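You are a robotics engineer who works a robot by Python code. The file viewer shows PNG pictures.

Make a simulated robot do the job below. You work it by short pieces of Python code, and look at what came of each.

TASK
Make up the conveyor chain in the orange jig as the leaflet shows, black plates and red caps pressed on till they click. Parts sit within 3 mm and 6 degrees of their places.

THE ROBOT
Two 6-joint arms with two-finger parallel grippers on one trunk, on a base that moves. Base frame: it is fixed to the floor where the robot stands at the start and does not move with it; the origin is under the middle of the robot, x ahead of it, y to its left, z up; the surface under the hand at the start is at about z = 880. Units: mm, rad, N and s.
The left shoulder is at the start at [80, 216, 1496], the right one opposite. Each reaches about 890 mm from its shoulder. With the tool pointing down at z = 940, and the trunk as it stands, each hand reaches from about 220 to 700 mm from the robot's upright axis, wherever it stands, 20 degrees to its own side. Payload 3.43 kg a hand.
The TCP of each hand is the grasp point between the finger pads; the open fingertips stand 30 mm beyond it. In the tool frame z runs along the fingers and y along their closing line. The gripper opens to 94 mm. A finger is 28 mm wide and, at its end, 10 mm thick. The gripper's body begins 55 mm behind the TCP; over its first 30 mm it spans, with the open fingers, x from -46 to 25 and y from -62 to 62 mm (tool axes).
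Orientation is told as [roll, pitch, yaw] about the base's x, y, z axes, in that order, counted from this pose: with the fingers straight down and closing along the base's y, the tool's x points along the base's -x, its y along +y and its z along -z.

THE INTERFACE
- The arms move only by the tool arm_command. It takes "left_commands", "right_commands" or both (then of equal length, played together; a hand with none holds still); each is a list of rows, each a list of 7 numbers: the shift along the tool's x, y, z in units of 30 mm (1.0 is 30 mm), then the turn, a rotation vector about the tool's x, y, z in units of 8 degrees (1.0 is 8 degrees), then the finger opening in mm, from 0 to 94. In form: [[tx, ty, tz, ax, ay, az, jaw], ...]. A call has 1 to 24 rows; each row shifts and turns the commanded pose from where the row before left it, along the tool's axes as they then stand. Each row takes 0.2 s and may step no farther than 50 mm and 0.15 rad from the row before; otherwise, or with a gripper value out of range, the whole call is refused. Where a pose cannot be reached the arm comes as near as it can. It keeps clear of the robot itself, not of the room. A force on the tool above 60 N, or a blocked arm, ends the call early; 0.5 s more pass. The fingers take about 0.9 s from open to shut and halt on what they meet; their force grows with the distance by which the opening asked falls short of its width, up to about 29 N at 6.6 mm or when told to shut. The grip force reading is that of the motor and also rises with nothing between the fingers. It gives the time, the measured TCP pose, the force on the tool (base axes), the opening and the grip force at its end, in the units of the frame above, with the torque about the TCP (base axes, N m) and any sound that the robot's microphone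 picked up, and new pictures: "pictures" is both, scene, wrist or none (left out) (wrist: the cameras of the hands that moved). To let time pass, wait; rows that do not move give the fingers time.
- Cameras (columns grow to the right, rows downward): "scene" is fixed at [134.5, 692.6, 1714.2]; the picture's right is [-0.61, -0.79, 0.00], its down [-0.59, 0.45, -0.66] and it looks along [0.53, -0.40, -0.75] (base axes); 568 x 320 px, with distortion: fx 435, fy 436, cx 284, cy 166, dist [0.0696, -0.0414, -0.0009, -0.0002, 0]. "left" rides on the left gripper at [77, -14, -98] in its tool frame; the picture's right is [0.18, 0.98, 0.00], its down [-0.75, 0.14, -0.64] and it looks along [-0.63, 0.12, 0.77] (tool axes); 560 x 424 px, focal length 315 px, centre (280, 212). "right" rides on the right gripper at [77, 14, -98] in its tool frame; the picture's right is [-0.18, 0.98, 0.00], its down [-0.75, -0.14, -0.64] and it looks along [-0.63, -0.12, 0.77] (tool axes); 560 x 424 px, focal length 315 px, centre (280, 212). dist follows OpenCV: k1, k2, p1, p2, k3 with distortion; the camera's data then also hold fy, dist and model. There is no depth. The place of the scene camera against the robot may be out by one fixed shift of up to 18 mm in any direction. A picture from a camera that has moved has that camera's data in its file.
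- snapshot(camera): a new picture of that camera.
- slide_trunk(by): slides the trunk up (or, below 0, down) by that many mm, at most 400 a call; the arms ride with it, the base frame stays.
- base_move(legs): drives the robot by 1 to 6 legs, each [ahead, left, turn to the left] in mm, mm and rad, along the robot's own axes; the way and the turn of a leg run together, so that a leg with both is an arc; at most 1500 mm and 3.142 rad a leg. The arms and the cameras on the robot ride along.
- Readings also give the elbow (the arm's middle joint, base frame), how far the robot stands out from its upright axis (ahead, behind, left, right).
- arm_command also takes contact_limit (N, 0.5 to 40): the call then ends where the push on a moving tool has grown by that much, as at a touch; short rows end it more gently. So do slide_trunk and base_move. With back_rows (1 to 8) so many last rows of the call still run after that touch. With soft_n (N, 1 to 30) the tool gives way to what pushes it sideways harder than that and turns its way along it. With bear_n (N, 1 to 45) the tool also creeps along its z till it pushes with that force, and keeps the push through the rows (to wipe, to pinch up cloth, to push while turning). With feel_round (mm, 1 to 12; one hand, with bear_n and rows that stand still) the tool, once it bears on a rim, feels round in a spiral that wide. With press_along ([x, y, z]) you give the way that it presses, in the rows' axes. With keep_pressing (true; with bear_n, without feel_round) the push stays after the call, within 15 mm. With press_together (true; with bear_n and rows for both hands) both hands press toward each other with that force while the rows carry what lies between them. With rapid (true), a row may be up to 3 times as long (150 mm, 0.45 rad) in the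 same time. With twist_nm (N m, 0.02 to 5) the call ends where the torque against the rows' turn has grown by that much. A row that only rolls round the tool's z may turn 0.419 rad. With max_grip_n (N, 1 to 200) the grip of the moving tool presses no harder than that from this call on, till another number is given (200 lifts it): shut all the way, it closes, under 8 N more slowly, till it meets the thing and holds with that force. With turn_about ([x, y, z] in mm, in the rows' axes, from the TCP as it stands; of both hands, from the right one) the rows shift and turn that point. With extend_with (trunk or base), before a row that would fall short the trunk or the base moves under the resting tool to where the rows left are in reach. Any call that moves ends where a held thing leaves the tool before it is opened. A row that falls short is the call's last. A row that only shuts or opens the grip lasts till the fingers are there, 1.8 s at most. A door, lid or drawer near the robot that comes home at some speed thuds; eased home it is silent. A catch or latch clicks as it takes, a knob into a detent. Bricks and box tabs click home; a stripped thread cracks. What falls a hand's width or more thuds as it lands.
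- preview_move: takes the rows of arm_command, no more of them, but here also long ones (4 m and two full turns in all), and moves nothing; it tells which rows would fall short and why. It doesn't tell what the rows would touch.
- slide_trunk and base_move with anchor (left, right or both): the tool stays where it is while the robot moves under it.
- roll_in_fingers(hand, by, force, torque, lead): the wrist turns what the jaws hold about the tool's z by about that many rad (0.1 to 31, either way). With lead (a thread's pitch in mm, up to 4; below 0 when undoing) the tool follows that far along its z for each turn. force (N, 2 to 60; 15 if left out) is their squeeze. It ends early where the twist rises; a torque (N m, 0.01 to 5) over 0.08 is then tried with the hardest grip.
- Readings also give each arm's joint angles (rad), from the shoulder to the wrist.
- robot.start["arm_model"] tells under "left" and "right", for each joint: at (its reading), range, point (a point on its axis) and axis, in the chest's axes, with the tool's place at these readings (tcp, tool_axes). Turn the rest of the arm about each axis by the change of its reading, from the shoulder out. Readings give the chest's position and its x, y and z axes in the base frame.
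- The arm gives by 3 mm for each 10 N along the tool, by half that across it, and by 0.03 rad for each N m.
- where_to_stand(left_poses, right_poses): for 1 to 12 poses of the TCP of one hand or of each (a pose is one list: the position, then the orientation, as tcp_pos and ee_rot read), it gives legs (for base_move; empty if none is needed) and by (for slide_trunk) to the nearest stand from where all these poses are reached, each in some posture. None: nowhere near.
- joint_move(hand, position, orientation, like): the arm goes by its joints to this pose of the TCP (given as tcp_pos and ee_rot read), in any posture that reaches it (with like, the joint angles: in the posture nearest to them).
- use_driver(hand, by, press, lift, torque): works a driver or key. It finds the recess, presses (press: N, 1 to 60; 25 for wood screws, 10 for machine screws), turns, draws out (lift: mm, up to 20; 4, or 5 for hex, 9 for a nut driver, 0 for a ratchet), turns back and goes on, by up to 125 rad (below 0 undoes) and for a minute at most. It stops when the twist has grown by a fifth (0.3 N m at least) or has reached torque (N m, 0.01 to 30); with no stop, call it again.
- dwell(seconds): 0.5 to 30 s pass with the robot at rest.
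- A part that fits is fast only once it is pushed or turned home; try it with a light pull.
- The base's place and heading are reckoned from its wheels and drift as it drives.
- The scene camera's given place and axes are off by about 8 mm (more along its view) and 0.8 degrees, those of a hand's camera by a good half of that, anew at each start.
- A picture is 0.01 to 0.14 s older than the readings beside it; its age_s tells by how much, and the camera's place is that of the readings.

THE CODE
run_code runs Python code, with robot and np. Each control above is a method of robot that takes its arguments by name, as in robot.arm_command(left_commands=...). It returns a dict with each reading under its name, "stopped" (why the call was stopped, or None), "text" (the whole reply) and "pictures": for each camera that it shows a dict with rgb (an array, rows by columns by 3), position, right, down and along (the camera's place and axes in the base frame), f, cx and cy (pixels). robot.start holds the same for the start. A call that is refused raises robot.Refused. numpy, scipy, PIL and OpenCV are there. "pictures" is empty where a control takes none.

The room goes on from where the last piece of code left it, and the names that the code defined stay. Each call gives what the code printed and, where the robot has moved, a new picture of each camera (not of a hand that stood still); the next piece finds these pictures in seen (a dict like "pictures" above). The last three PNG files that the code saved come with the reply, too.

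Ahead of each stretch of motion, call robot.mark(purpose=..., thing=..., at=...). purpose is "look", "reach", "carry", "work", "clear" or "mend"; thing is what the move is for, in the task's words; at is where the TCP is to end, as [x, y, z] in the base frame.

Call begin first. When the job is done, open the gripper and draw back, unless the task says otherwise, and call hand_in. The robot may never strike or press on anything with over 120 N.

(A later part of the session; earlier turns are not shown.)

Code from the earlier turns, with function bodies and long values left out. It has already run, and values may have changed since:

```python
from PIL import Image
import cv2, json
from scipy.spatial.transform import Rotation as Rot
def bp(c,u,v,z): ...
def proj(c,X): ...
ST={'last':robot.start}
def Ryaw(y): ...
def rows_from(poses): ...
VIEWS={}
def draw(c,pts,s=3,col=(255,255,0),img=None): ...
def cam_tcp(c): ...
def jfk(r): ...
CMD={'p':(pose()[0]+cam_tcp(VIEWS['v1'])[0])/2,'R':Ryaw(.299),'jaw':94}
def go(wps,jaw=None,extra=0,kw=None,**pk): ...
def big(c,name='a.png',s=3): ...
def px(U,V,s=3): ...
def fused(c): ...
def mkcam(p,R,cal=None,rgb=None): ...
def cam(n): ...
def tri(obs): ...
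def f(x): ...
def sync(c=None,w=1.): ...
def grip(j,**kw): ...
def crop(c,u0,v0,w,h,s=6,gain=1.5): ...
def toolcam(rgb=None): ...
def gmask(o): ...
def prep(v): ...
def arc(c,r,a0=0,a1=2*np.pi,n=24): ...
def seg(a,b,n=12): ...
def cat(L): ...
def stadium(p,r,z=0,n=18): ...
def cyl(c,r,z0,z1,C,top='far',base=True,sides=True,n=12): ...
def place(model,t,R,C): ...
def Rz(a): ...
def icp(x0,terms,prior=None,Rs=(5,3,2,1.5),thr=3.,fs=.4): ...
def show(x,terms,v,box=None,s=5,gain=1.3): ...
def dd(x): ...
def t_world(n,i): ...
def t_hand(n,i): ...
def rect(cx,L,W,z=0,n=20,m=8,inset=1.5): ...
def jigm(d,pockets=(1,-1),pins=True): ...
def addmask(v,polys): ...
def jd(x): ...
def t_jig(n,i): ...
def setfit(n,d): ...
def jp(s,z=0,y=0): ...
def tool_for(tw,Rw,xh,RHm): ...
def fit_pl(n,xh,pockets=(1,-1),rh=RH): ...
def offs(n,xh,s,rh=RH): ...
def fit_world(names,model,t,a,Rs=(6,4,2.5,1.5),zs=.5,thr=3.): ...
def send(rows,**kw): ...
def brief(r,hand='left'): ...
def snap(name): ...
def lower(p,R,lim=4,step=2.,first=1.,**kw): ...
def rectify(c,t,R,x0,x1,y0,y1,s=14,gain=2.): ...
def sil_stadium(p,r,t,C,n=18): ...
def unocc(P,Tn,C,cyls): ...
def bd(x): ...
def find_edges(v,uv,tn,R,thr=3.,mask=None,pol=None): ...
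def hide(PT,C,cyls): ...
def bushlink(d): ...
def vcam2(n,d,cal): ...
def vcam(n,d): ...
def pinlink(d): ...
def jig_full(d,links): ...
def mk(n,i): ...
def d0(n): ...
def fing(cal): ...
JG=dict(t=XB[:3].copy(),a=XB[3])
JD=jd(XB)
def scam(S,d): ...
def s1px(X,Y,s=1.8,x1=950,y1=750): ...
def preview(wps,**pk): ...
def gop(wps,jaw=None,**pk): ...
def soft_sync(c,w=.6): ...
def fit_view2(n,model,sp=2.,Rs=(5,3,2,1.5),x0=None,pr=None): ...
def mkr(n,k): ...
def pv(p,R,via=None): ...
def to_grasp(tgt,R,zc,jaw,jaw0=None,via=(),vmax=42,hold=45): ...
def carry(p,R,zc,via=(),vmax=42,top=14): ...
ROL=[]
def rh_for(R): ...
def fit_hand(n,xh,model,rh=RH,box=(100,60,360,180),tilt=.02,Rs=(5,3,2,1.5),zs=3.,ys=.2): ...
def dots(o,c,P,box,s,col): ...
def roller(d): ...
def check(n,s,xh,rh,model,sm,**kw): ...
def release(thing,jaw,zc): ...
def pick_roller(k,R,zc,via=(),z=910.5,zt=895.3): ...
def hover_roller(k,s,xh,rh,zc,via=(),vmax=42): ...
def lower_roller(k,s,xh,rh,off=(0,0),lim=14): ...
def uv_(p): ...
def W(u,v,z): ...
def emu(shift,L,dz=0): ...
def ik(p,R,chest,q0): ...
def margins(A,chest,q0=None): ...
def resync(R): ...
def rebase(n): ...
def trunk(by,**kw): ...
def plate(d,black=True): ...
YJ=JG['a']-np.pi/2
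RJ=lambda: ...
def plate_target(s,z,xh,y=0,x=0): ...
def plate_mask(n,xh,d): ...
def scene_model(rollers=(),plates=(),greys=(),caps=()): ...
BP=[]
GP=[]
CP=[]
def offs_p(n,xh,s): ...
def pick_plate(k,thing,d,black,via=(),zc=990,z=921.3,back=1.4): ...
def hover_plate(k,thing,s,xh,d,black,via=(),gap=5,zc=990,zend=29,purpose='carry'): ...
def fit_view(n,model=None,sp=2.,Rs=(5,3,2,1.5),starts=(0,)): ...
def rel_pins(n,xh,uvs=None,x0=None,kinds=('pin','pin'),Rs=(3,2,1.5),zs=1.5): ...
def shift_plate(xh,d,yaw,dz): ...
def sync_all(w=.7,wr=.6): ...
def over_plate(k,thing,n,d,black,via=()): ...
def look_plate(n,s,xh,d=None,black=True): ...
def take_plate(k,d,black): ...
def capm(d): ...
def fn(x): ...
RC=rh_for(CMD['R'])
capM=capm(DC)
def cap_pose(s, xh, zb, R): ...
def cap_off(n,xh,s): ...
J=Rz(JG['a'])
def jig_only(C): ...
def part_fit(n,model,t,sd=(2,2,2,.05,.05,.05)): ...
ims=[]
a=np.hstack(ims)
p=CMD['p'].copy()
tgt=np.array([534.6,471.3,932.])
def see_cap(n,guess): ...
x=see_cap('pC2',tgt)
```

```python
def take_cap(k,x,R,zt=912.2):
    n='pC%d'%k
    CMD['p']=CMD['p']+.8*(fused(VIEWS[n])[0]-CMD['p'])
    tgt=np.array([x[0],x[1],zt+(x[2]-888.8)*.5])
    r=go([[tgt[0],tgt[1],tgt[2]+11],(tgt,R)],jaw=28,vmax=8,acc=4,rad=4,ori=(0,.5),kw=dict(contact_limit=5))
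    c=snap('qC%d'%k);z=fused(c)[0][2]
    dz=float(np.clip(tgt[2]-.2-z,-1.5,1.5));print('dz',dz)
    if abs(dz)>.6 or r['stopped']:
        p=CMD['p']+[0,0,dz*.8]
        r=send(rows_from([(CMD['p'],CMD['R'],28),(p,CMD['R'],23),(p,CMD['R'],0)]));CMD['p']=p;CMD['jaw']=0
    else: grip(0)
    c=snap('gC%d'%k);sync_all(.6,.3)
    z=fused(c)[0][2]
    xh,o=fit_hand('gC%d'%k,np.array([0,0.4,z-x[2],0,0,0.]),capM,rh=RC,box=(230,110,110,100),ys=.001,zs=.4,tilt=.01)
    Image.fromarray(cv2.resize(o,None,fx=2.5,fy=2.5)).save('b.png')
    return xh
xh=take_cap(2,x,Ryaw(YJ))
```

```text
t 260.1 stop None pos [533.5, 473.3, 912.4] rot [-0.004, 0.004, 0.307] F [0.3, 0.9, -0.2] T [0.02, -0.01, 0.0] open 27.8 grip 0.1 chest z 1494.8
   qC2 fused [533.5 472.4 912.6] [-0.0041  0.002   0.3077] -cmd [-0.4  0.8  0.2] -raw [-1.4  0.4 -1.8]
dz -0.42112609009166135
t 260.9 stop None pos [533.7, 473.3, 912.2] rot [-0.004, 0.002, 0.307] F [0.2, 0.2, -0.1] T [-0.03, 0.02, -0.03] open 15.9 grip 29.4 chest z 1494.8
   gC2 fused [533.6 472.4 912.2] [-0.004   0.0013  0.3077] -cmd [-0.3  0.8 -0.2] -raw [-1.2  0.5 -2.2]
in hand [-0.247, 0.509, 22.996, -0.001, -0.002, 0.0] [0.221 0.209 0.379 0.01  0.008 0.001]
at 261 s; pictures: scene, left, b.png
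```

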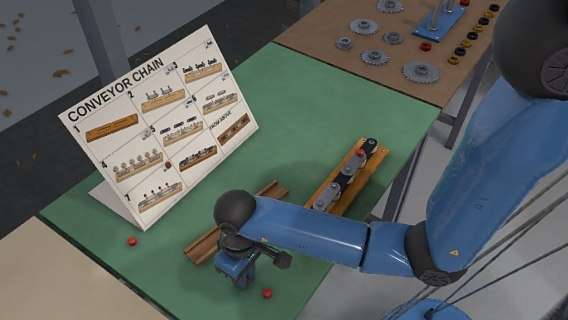

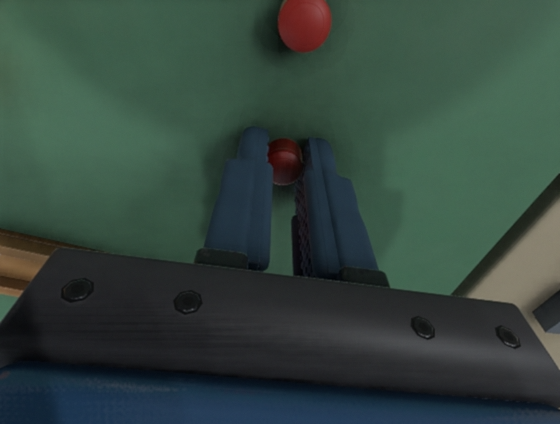

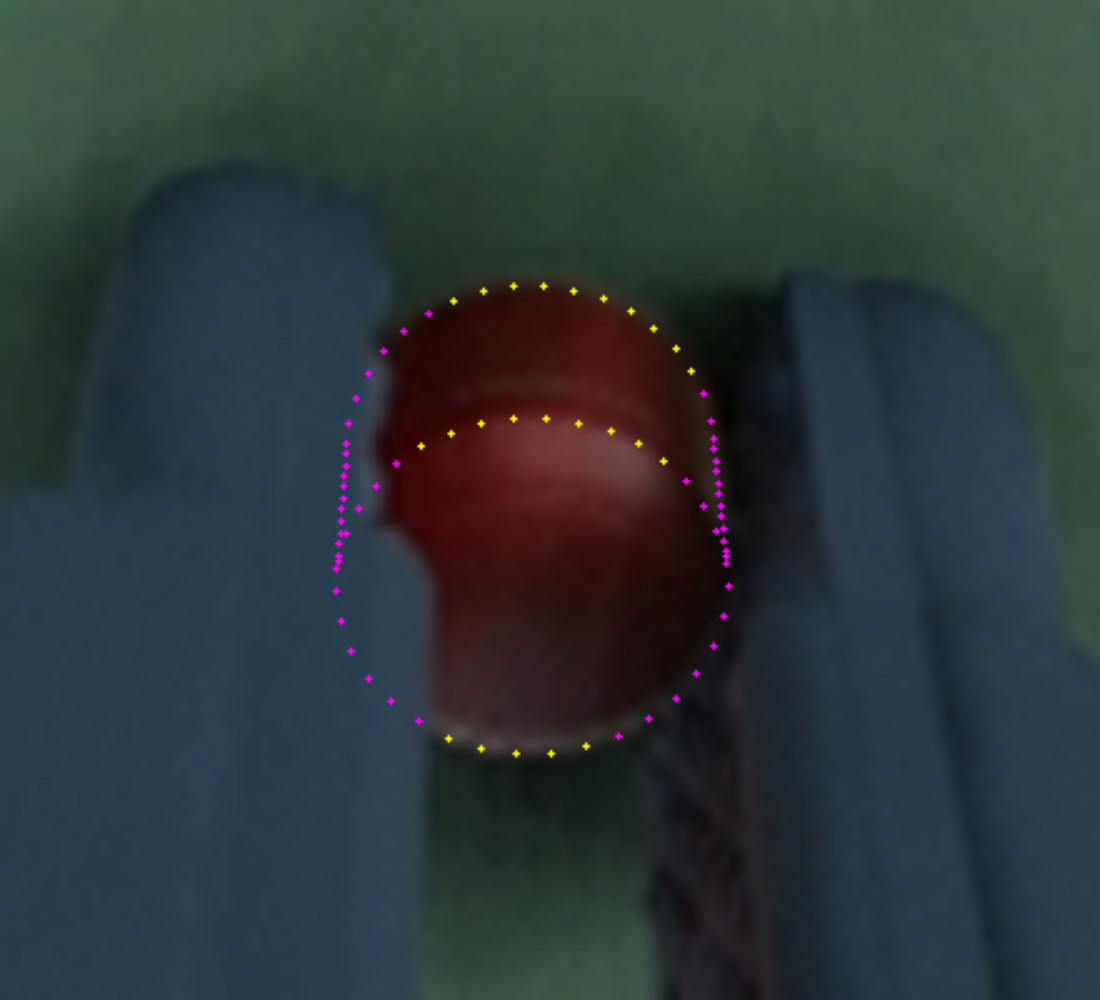

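```python
def bring_cap(k,s,xh,name,bias=(0,1.6,0),via=None,zb=49.,zc=992):
    R=Ryaw(YJ);x0=xh.copy();x0[3:]=0
    p=cap_pose(s,x0,zb,R)+np.array(bias);q=CMD['p'].copy()
    robot.mark(purpose='carry',thing=name,at=[float(p[0]),float(p[1]),float(p[2]-(zb-35))])
    wps=(via if via is not None else [[q[0],q[1],zc]])+[[p[0],p[1],zc],(p,R)]
    r=gop(wps,rad=25,ori=(0,.85),acc=10,vmax=42,extra=1)
    return look_cap('hC%d'%k,s,xh)
def look_cap(n,s,xh,zs=.3):
    SM=scene_model(ROL,BP,GP,CP)
    xh,o1,o2=check(n,s,xh,RC,capM,SM,box=(230,100,110,100),ys=.001,zs=zs,tilt=.01);print('cap bottom',cap_off(n,xh,s).round(2))
    Image.fromarray(cv2.resize(o1,None,fx=2,fy=2)).save('b.png');Image.fromarray(o2).save('c.png');return xh
xh=bring_cap(2,-.5,xh,'second red cap')
```

```text
Traceback (most recent call last):
  File "code107", line 12, in <module>
    xh=bring_cap(2,-.5,xh,'second red cap')
  File "code107", line 6, in bring_cap
    r=gop(wps,rad=25,ori=(0,.85),acc=10,vmax=42,extra=1)
  File "code35", line 8, in gop
    assert preview(wps,**pk),'not in reach'
           ~~~~~~~^^^^^^^^^^
  File "code35", line 3, in preview
    A=plan(CMD['p'],CMD['R'],wps,CMD['jaw'],**pk);A=A[::max(1,int(np.ceil(len(A)/23)))]+[A[-1]]
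TypeError: plan() got an unexpected keyword argument 'extra'
at 261 s; pictures: none, as the robot has not moved
```

```python
def gop(wps,jaw=None,extra=0,kw=None,**pk):
    assert preview(wps,**pk),'not in reach'
    return go(wps,jaw=jaw,extra=extra,kw=kw,**pk)
xh=bring_cap(2,-.5,xh,'second red cap')
```

```text
t 264.5 stop None pos [601.6, 127.7, 979.9] rot [-0.001, -0.002, 0.309] F [0.0, 0.0, -0.1] T [0.0, 0.0, -0.01] open 15.9 grip 29.0 chest z 1494.8
   hC2 fused [601.5 126.8 979.7] [-0.0006 -0.0018  0.3081] -cmd [ 0.5 -0.8  0.2] -raw [-1.  -0.3  0. ]
in hand [0.278, -0.09, 23.022, 0.001, -0.005, 0.0] [0.197 0.205 0.296 0.01  0.009 0.001]
view corr [-0.6143 -1.3717 -0.2955 -0.0007 -0.0044  0.0017] [0.0821 0.1363 0.0991 0.0009 0.001  0.0005]
part in jig frame [-1.17  0.66 60.82] [-0.0115  0.003   0.0025]
cap bottom [-1.21  0.59 48.92]
at 264 s; pictures: scene, left, b.png, c.png
```

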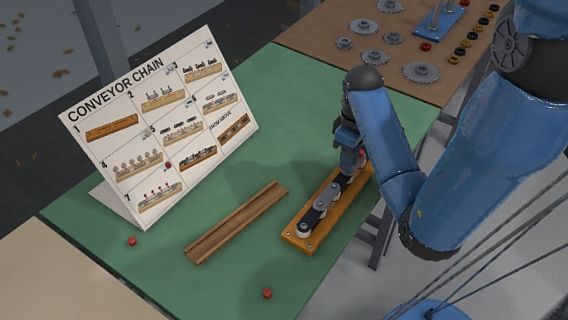

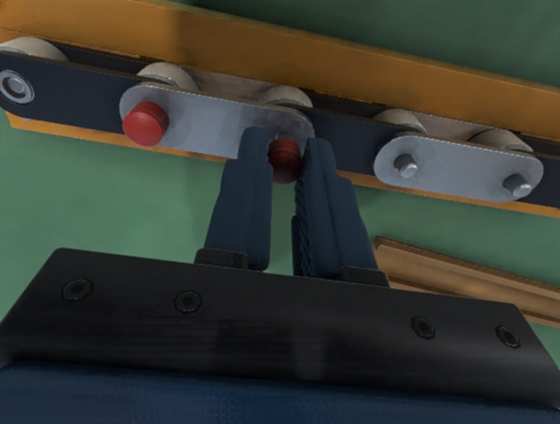

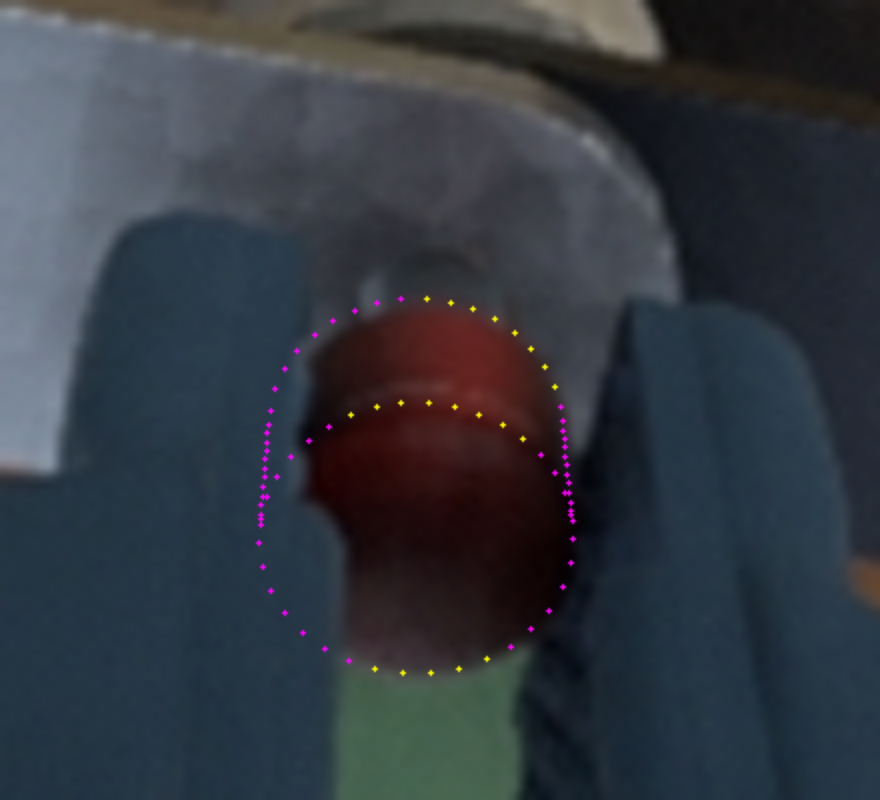

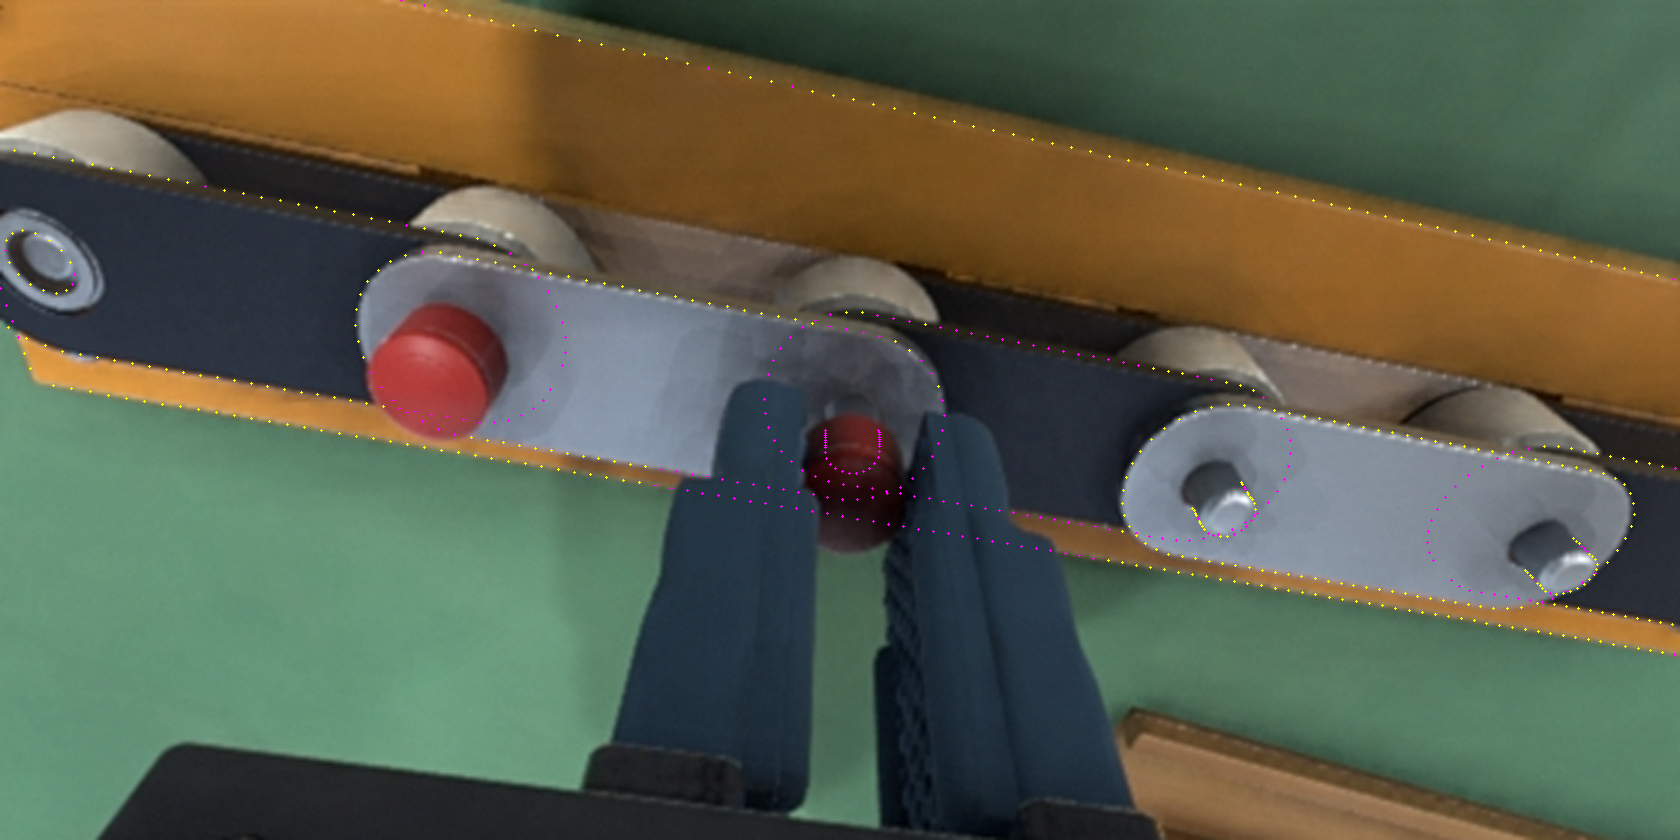

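```python
a=np.hstack([crop(VIEWS[n],255,120,60,75,13,g) for n,g in(('gC2',2.6),('hC2',2.6))]);Image.fromarray(a).save('a.png')
def pin_fit(n,s):
    c=cam(n);v=VIEWS[n];J=Rz(JG['a'])
    m=lambda C:cyl(np.zeros(2),4.35,36,43.3,C,base=False,n=18)
    terms=[(v,lambda x:(c,*place(m,jp(s)+J@np.r_[x[:2],0],J,c['position'])))]
    x=icp(np.zeros(2),terms,Rs=(2.5,2,1.5,1.5));print(n,s,'pin at',x.round(2),icp.sd.round(2));return x
for n in('hC1','iC1','jC1','rC1'):
    fit_view(n,scene_model(ROL,BP,GP,[-1.5]))
    for s in(-.5,.5): pin_fit(n,s)
for s in(.5,1.5): pin_fit('hC2',s)
xh=np.array([-0.247, 0.509, 22.996,0,0,0]);print(cap_off('hC2',xh,-.5))
```

```text
view corr [ 0.1451 -2.3073 -0.085  -0.0026  0.0023  0.0022] [0.0942 0.1412 0.0928 0.0011 0.0011 0.0005]
hC1 -0.5 pin at [-0.3   1.07] [0.19 0.17]
hC1 0.5 pin at [-0.18 -0.04] [0.19 0.11]
view corr [ 0.5641 -1.5094 -0.152  -0.0018  0.0028  0.0021] [0.0883 0.138  0.0859 0.0011 0.0011 0.0006]
iC1 -0.5 pin at [-0.38  0.82] [0.15 0.14]
iC1 0.5 pin at [-0.19 -0.03] [0.16 0.1 ]
view corr [ 0.0287 -1.8361  0.5419 -0.0019  0.0022  0.0007] [0.0783 0.1291 0.0776 0.001  0.001  0.0006]
jC1 -0.5 pin at [-0.31  1.01] [0.16 0.14]
jC1 0.5 pin at [-0.04 -0.09] [0.17 0.1 ]
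view corr [-0.1998 -2.1989  0.0434  0.0006 -0.0011  0.0015] [0.0734 0.118  0.0756 0.001  0.0011 0.0006]
rC1 -0.5 pin at [-1.09  0.81] [0.17 0.17]
rC1 0.5 pin at [-0.29  0.09] [0.16 0.1 ]
hC2 0.5 pin at [-0.65  0.68] [0.16 0.14]
hC2 1.5 pin at [-0.03  0.03] [0.15 0.11]
[-0.60524814  0.06613301 48.94234477]
at 264 s; pictures: a.png
```

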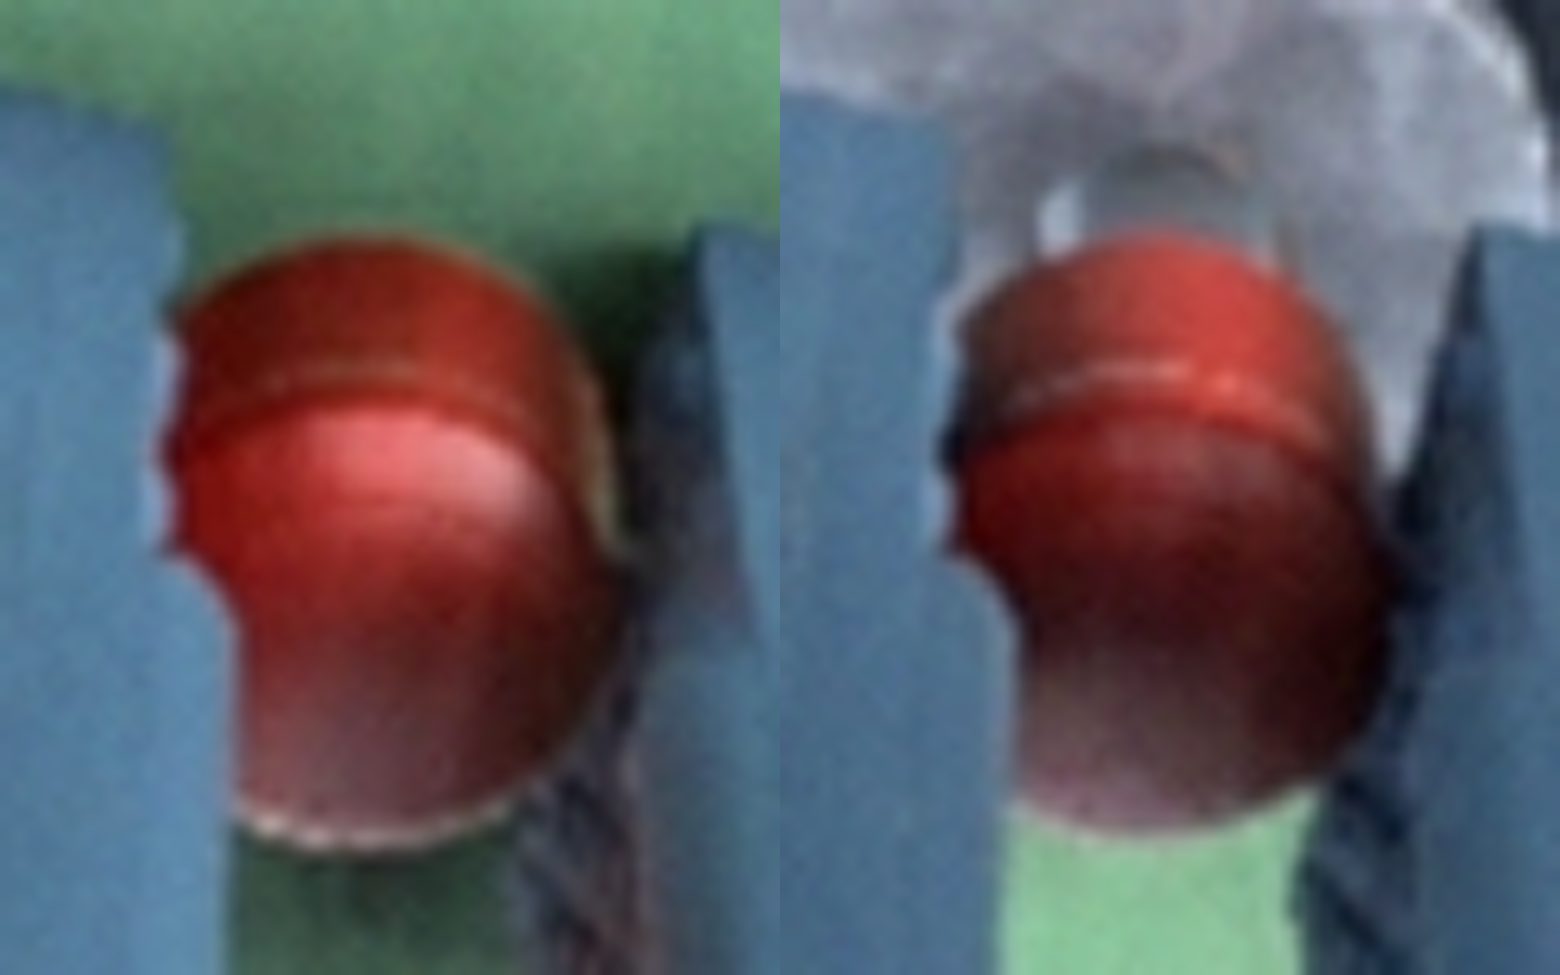

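```python
def press_cap(k,s,n,xh,name,aim=(0,-.25),over=3.8,lim=16):
    e=cap_off(n,xh,s)
    p=CMD['p']+J@np.array([aim[0]-e[0],aim[1]-e[1],35-e[2]-over])
    robot.mark(purpose='work',thing=name,at=[float(p[0]),float(p[1]),float(p[2]+over)])
    r=lower(p,CMD['R'],lim,step=2.2,first=1.5)
    look_cap('jC%d'%k,s,xh,zs=.6);return r
r=press_cap(2,-.5,'hC2',xh,'second red cap',over=4.4)
```

```text
t 266.6 stop None pos [601.0, 127.7, 965.7] rot [-0.003, -0.004, 0.309] F [-1.1, 0.1, 9.8] T [-0.01, 0.09, -0.05] open 15.9 grip 28.5 chest z 1494.7
   >> heard: snap
   jC2 fused [601.  127.5 965.4] [-0.0035 -0.0038  0.3088] -cmd [-0.1 -0.8  4.3] -raw [-1.6 -0.4  4.1]
in hand [0.288, 0.162, 23.229, -0.0, -0.005, 0.0] [0.331 0.262 0.563 0.01  0.009 0.001]
view corr [-0.2072 -1.2404  0.1527  0.0008 -0.0024  0.001 ] [0.0747 0.1314 0.1168 0.001  0.001  0.0005]
part in jig frame [-0.14  0.48 46.76] [-0.0114  0.0024  0.0025]
cap bottom [-0.18  0.4  34.86]
at 267 s; pictures: scene, left, b.png, c.png
```

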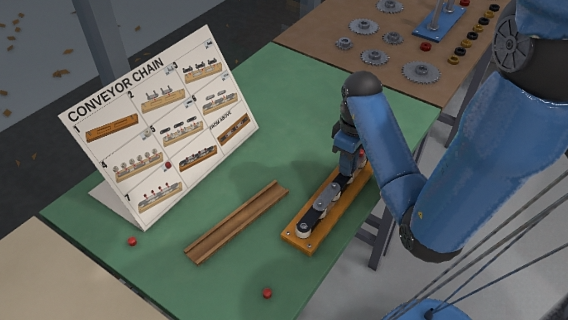

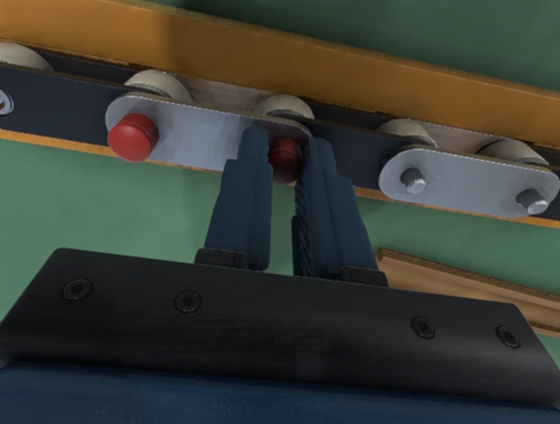

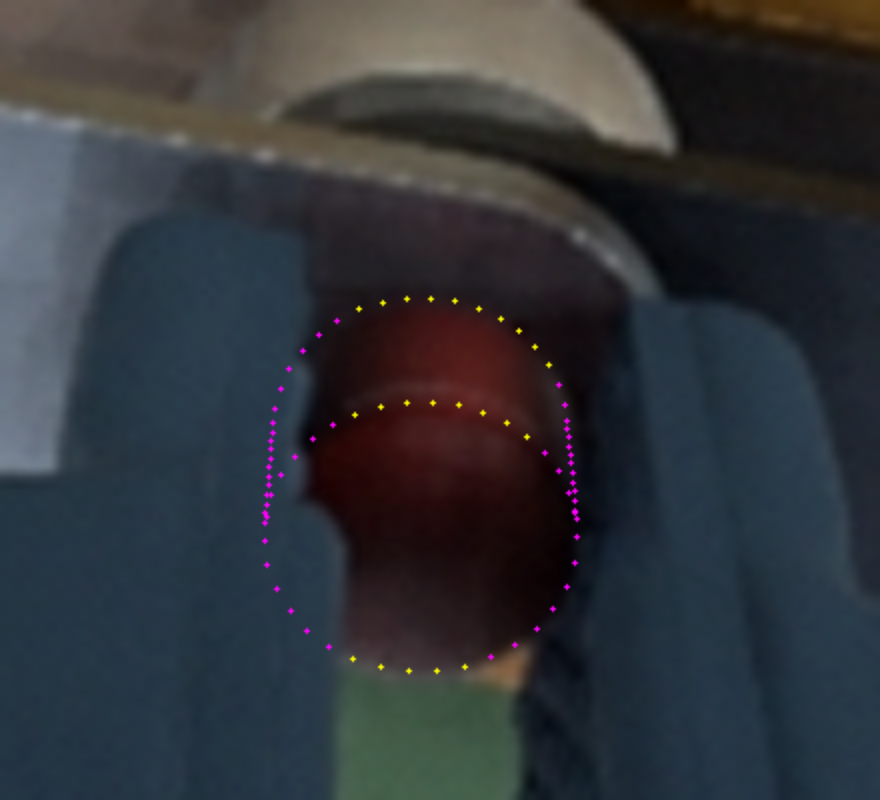

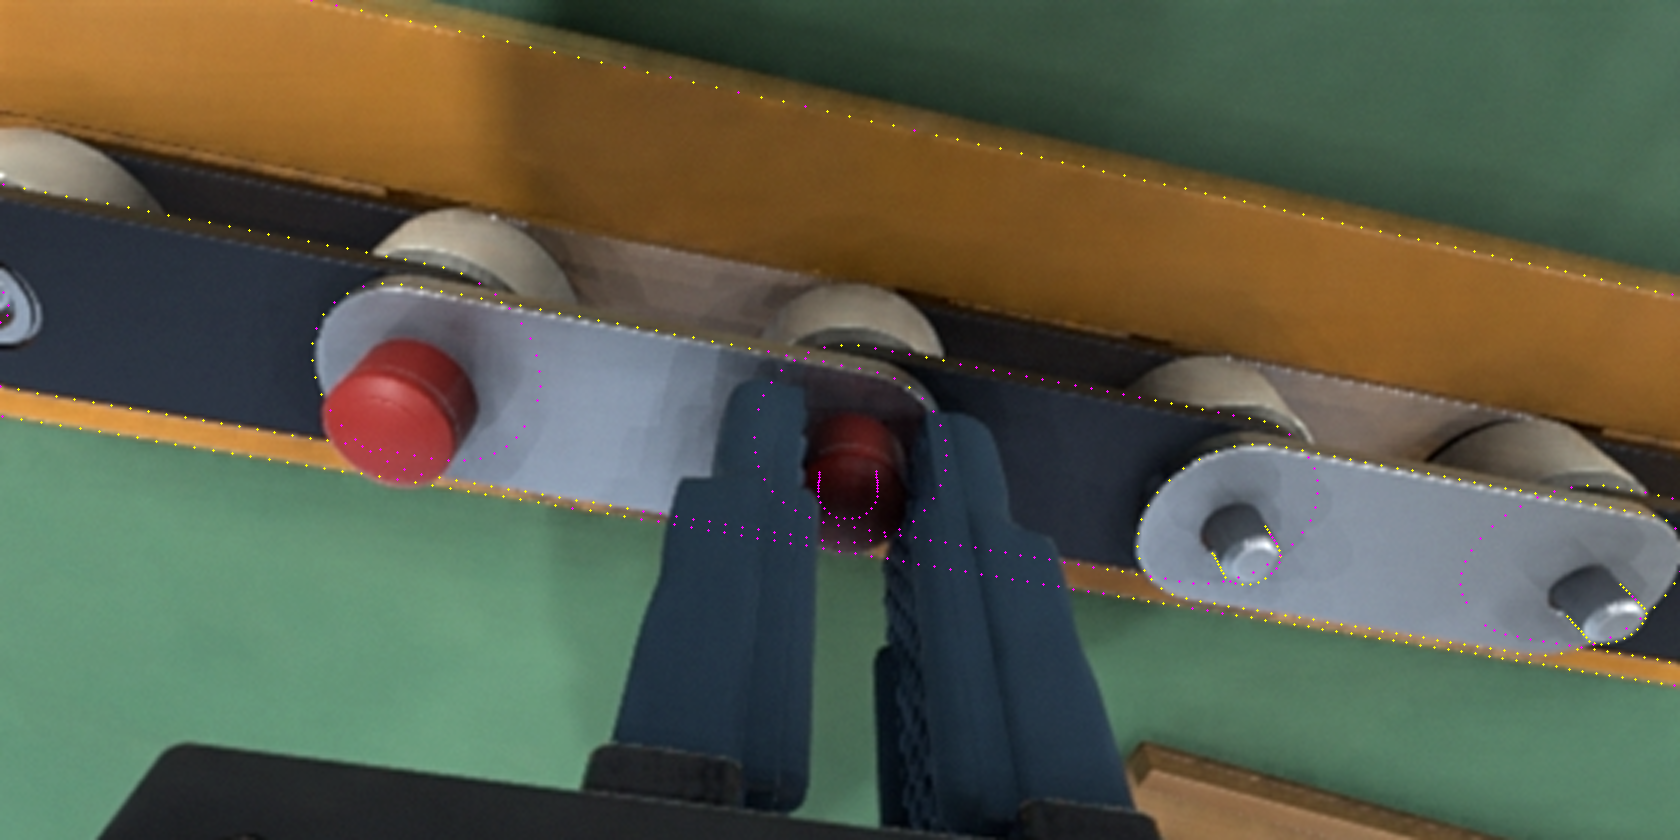

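```python
def pull_cap(k,up=3.4):
    zs=fused(VIEWS['jC%d'%k])[0][2]
    p=CMD['p'].copy();p[2]=zs+up
    r=go([(p,CMD['R'])],vmax=3.5,acc=2,extra=2)
    c=snap('kC%d'%k)
    a=np.hstack([crop(VIEWS[n%k],190,70,190,130,5,2) for n in('jC%d','kC%d')]);Image.fromarray(a).save('a.png')
    return zs
zs=pull_cap(2)
```

```text
t 267.8 stop None pos [601.2, 127.6, 966.2] rot [0.001, 0.0, 0.308] F [-0.4, -1.2, -5.9] T [-0.03, 0.02, -0.01] open 15.9 grip 28.4 chest z 1495.2
   kC2 fused [601.6 127.3 966.3] [ 0.0004 -0.0008  0.3075] -cmd [ 0.5 -1.  -2.4] -raw [-1.1 -0.5 -2.6]
at 268 s; pictures: scene, a.png
```

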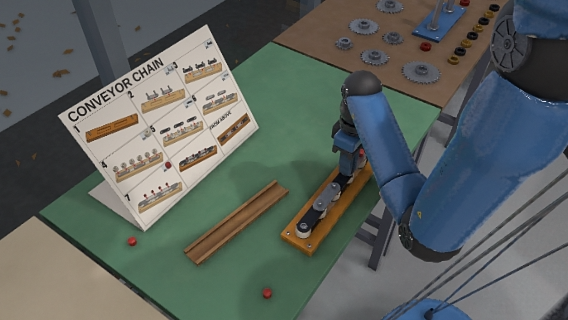

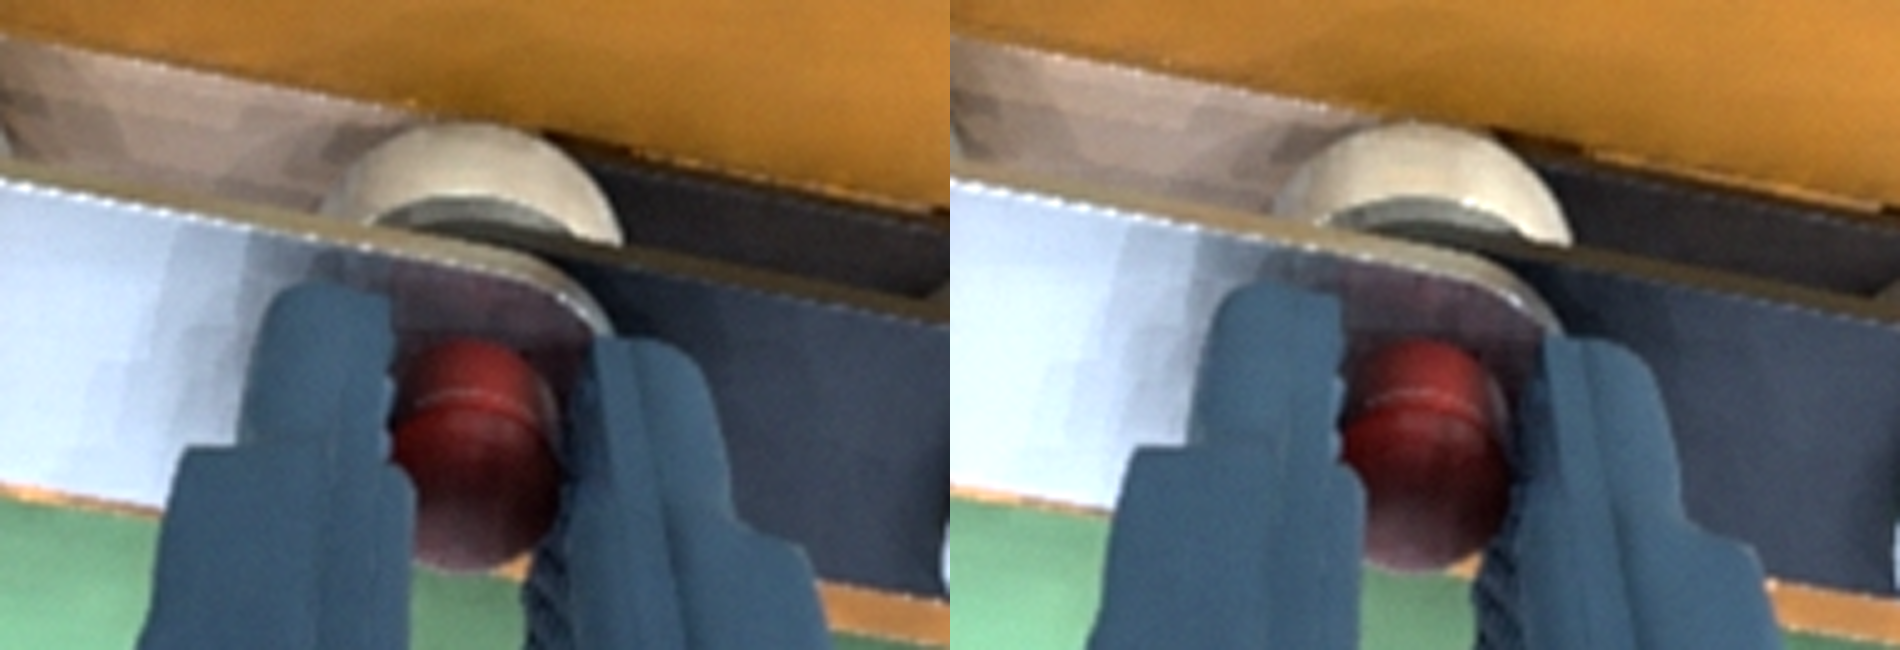

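```python
def leave_cap(k,s,name,zs):
    p=CMD['p'].copy();p[2]=zs-1.
    r=go([(p,CMD['R'])],vmax=3,acc=2,extra=0)
    r=release(name,30,995);CP.append(s);sync_all(.6,.3)
    return snap('rC%d'%k)
c=leave_cap(2,-.5,'second red cap',zs);big(c,'a.png')
cB=bp(cam('gC2'),304.5,24,888.8);print(cB)
tgt=np.array([cB[0],cB[1],932.])
robot.mark(purpose='reach',thing='third red cap',at=[float(cB[0]),float(cB[1]),912.])
p=CMD['p'].copy()
assert np.linalg.norm(cB[:2]-[483,453])<5
r=gop([[p[0],p[1],995],[tgt[0],tgt[1],995],(tgt,Ryaw(YJ))],jaw=32,rad=22,ori=(0,1),acc=11)
x=see_cap('pC3',tgt)
```

```text
t 268.6 stop None pos [601.3, 127.8, 965.7] rot [-0.001, 0.0, 0.308] F [-1.4, 0.3, 2.7] T [0.0, 0.08, -0.02] open 15.9 grip 29.8 chest z 1494.3
t 269.7 stop None pos [600.6, 127.6, 964.3] rot [-0.001, 0.0, 0.308] F [-0.3, -0.2, -0.7] T [0.0, 0.0, -0.01] open 30.2 grip 0.1 chest z 1494.2
   rC2 fused [601.7 128.  964.6] [-0.0013 -0.0016  0.308 ] -cmd [0.5 0.  0.4] -raw [-0.9  0.1  0.1]
[482.70192816 452.91815683 888.8       ]
t 272.9 stop None pos [481.9, 451.4, 933.5] rot [-0.001, 0.0, 0.308] F [-0.5, 0.8, -0.2] T [0.0, 0.02, 0.01] open 32.2 grip 0.0 chest z 1494.2
   pC3 fused [481.6 451.3 932.6] [-0.0024 -0.0006  0.3079] -cmd [-1.1 -1.6  0.6] -raw [-2.2 -1.6 -1.8]
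cap [482.  452.4 888.8] [482.69 452.46 888.85] [0.19 0.12 0.42]
at 273 s; pictures: scene, left, a.png, b.png
```

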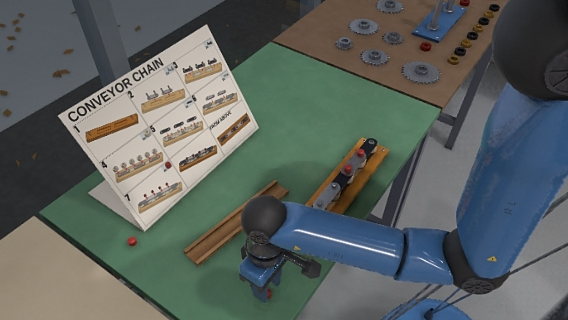

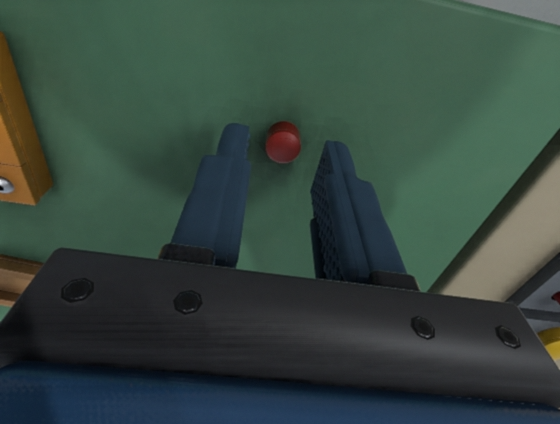

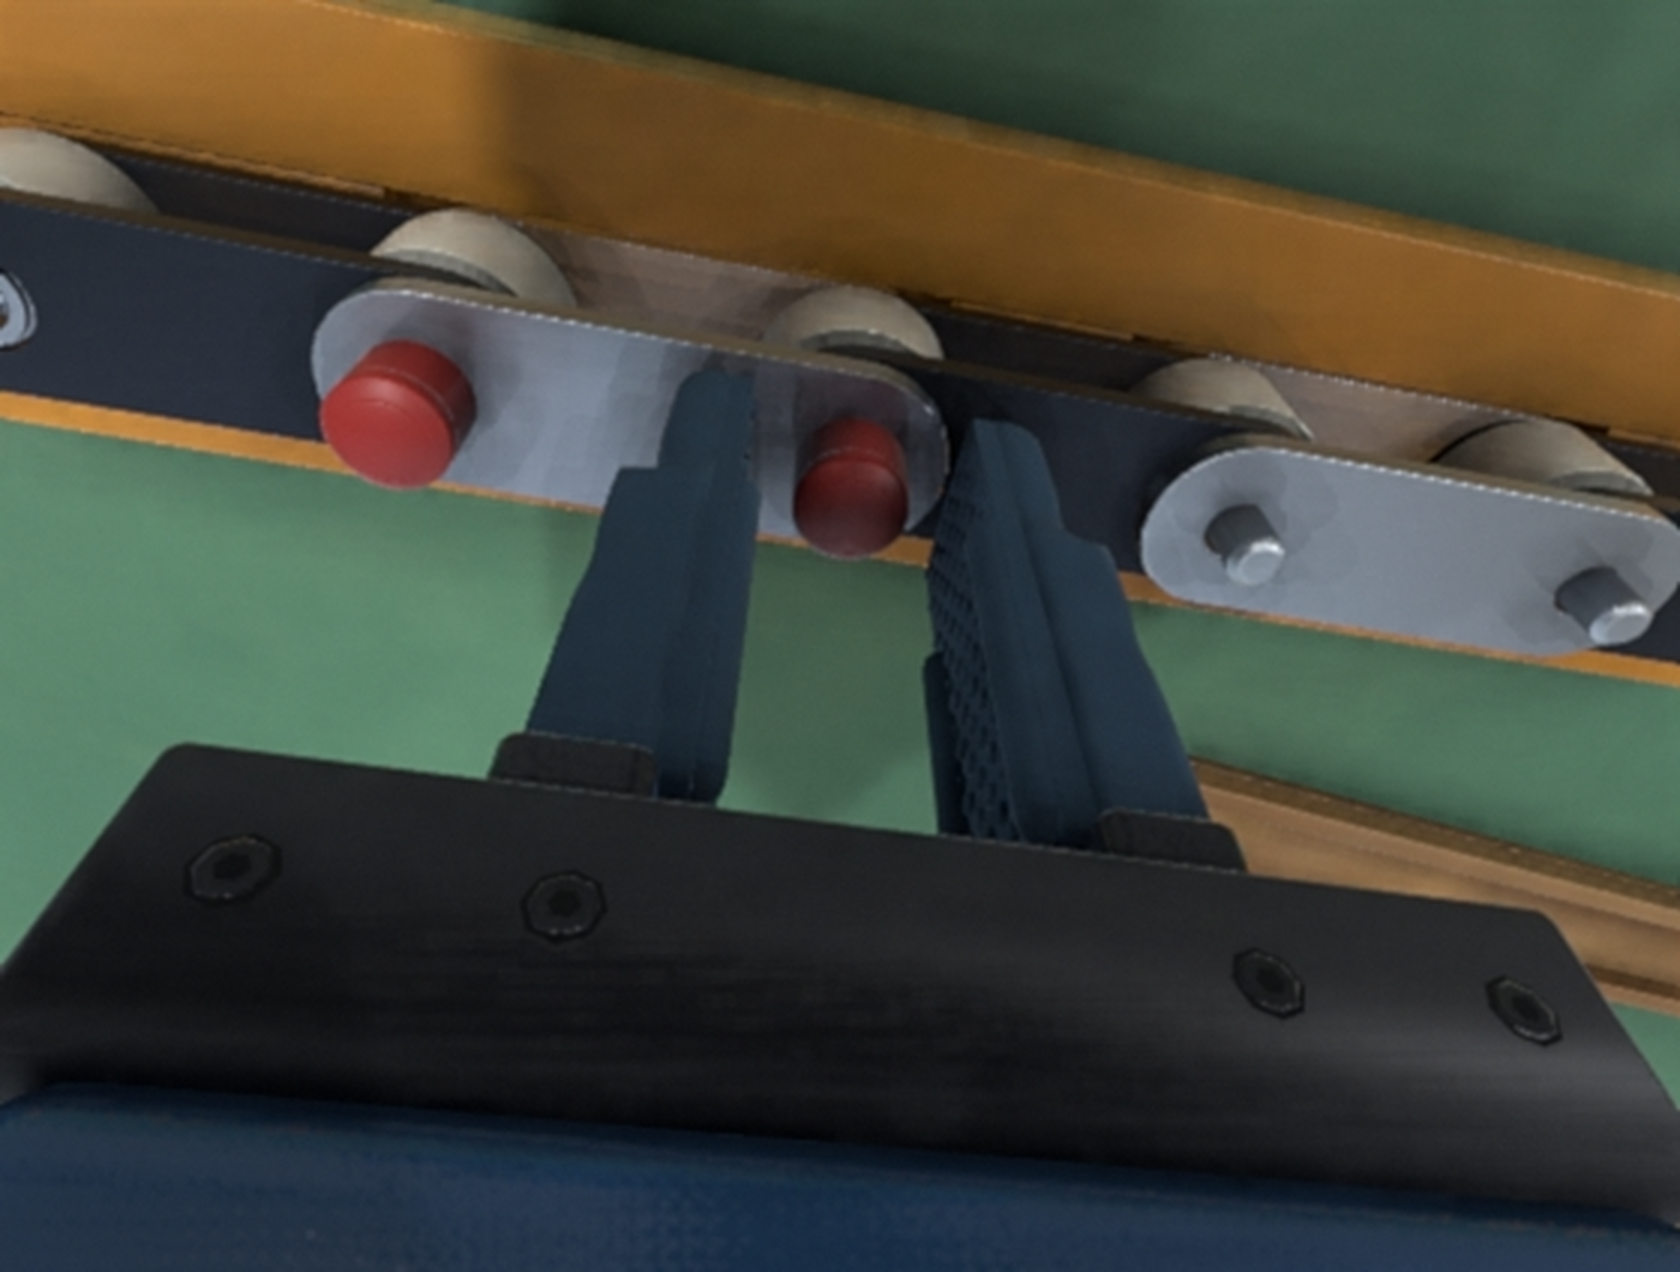

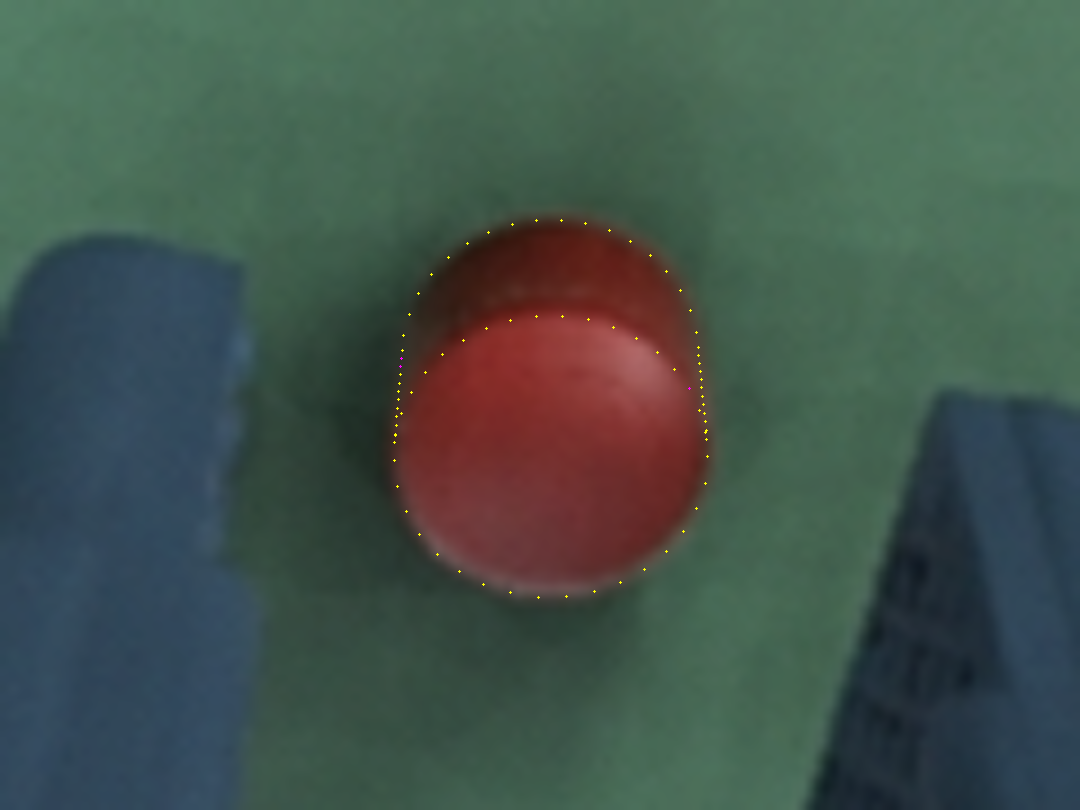

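```python
xg=take_cap(3,x,Ryaw(YJ));Image.open('b.png').save('a.png')
assert 14.5<ST['last']['left_opening']<17.5 and abs(xg[0])<2.5
xh=bring_cap(3,.5,xg,'third red cap',bias=(.3,2.,0))
print('with grasp fit',cap_off('hC3',xg,.5).round(2))
```

```text
t 274.3 stop None pos [482.7, 454.0, 912.7] rot [-0.001, 0.0, 0.308] F [-0.8, 0.8, -0.8] T [0.01, 0.03, 0.0] open 28.1 grip 0.0 chest z 1494.2
   qC3 fused [482.6 453.7 912.7] [-0.0016 -0.0008  0.3077] -cmd [-0.1  1.2  0.5] -raw [-2.1 -0.2 -1.4]
dz -0.6718954685442213
t 275.2 stop None pos [482.8, 454.0, 912.3] rot [-0.001, 0.0, 0.308] F [-0.6, 0.4, 0.1] T [-0.03, 0.04, 0.01] open 15.9 grip 29.2 chest z 1494.2
   gC3 fused [482.7 453.6 912.2] [-0.0015 -0.0007  0.3074] -cmd [0.  1.1 0.5] -raw [-2.  -0.3 -1.4]
in hand [0.483, 0.442, 23.292, -0.002, -0.002, 0.0] [0.216 0.19  0.373 0.01  0.008 0.001]
t 278.3 stop None pos [583.0, 188.9, 979.8] rot [-0.001, 0.0, 0.308] F [-0.2, -0.3, 0.0] T [0.01, 0.0, 0.0] open 15.9 grip 29.1 chest z 1494.2
   hC3 fused [582.8 189.2 979.8] [-0.0015 -0.0004  0.3082] -cmd [0.2 0.1 0.1] -raw [-1.9 -0.3  0.2]
in hand [0.323, 0.335, 23.268, -0.001, 0.003, -0.0] [0.176 0.195 0.298 0.01  0.008 0.001]
view corr [-0.1964 -1.2336 -0.534   0.0016 -0.0046  0.0008] [0.0927 0.1233 0.1266 0.0011 0.001  0.0006]
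part in jig frame [ 0.61 -0.88 60.46] [-0.0028 -0.0003  0.0016]
cap bottom [ 0.6  -0.94 48.56]
with grasp fit [ 0.7  -0.78 48.53]
at 278 s; pictures: scene, left, a.png, b.png, c.png
```

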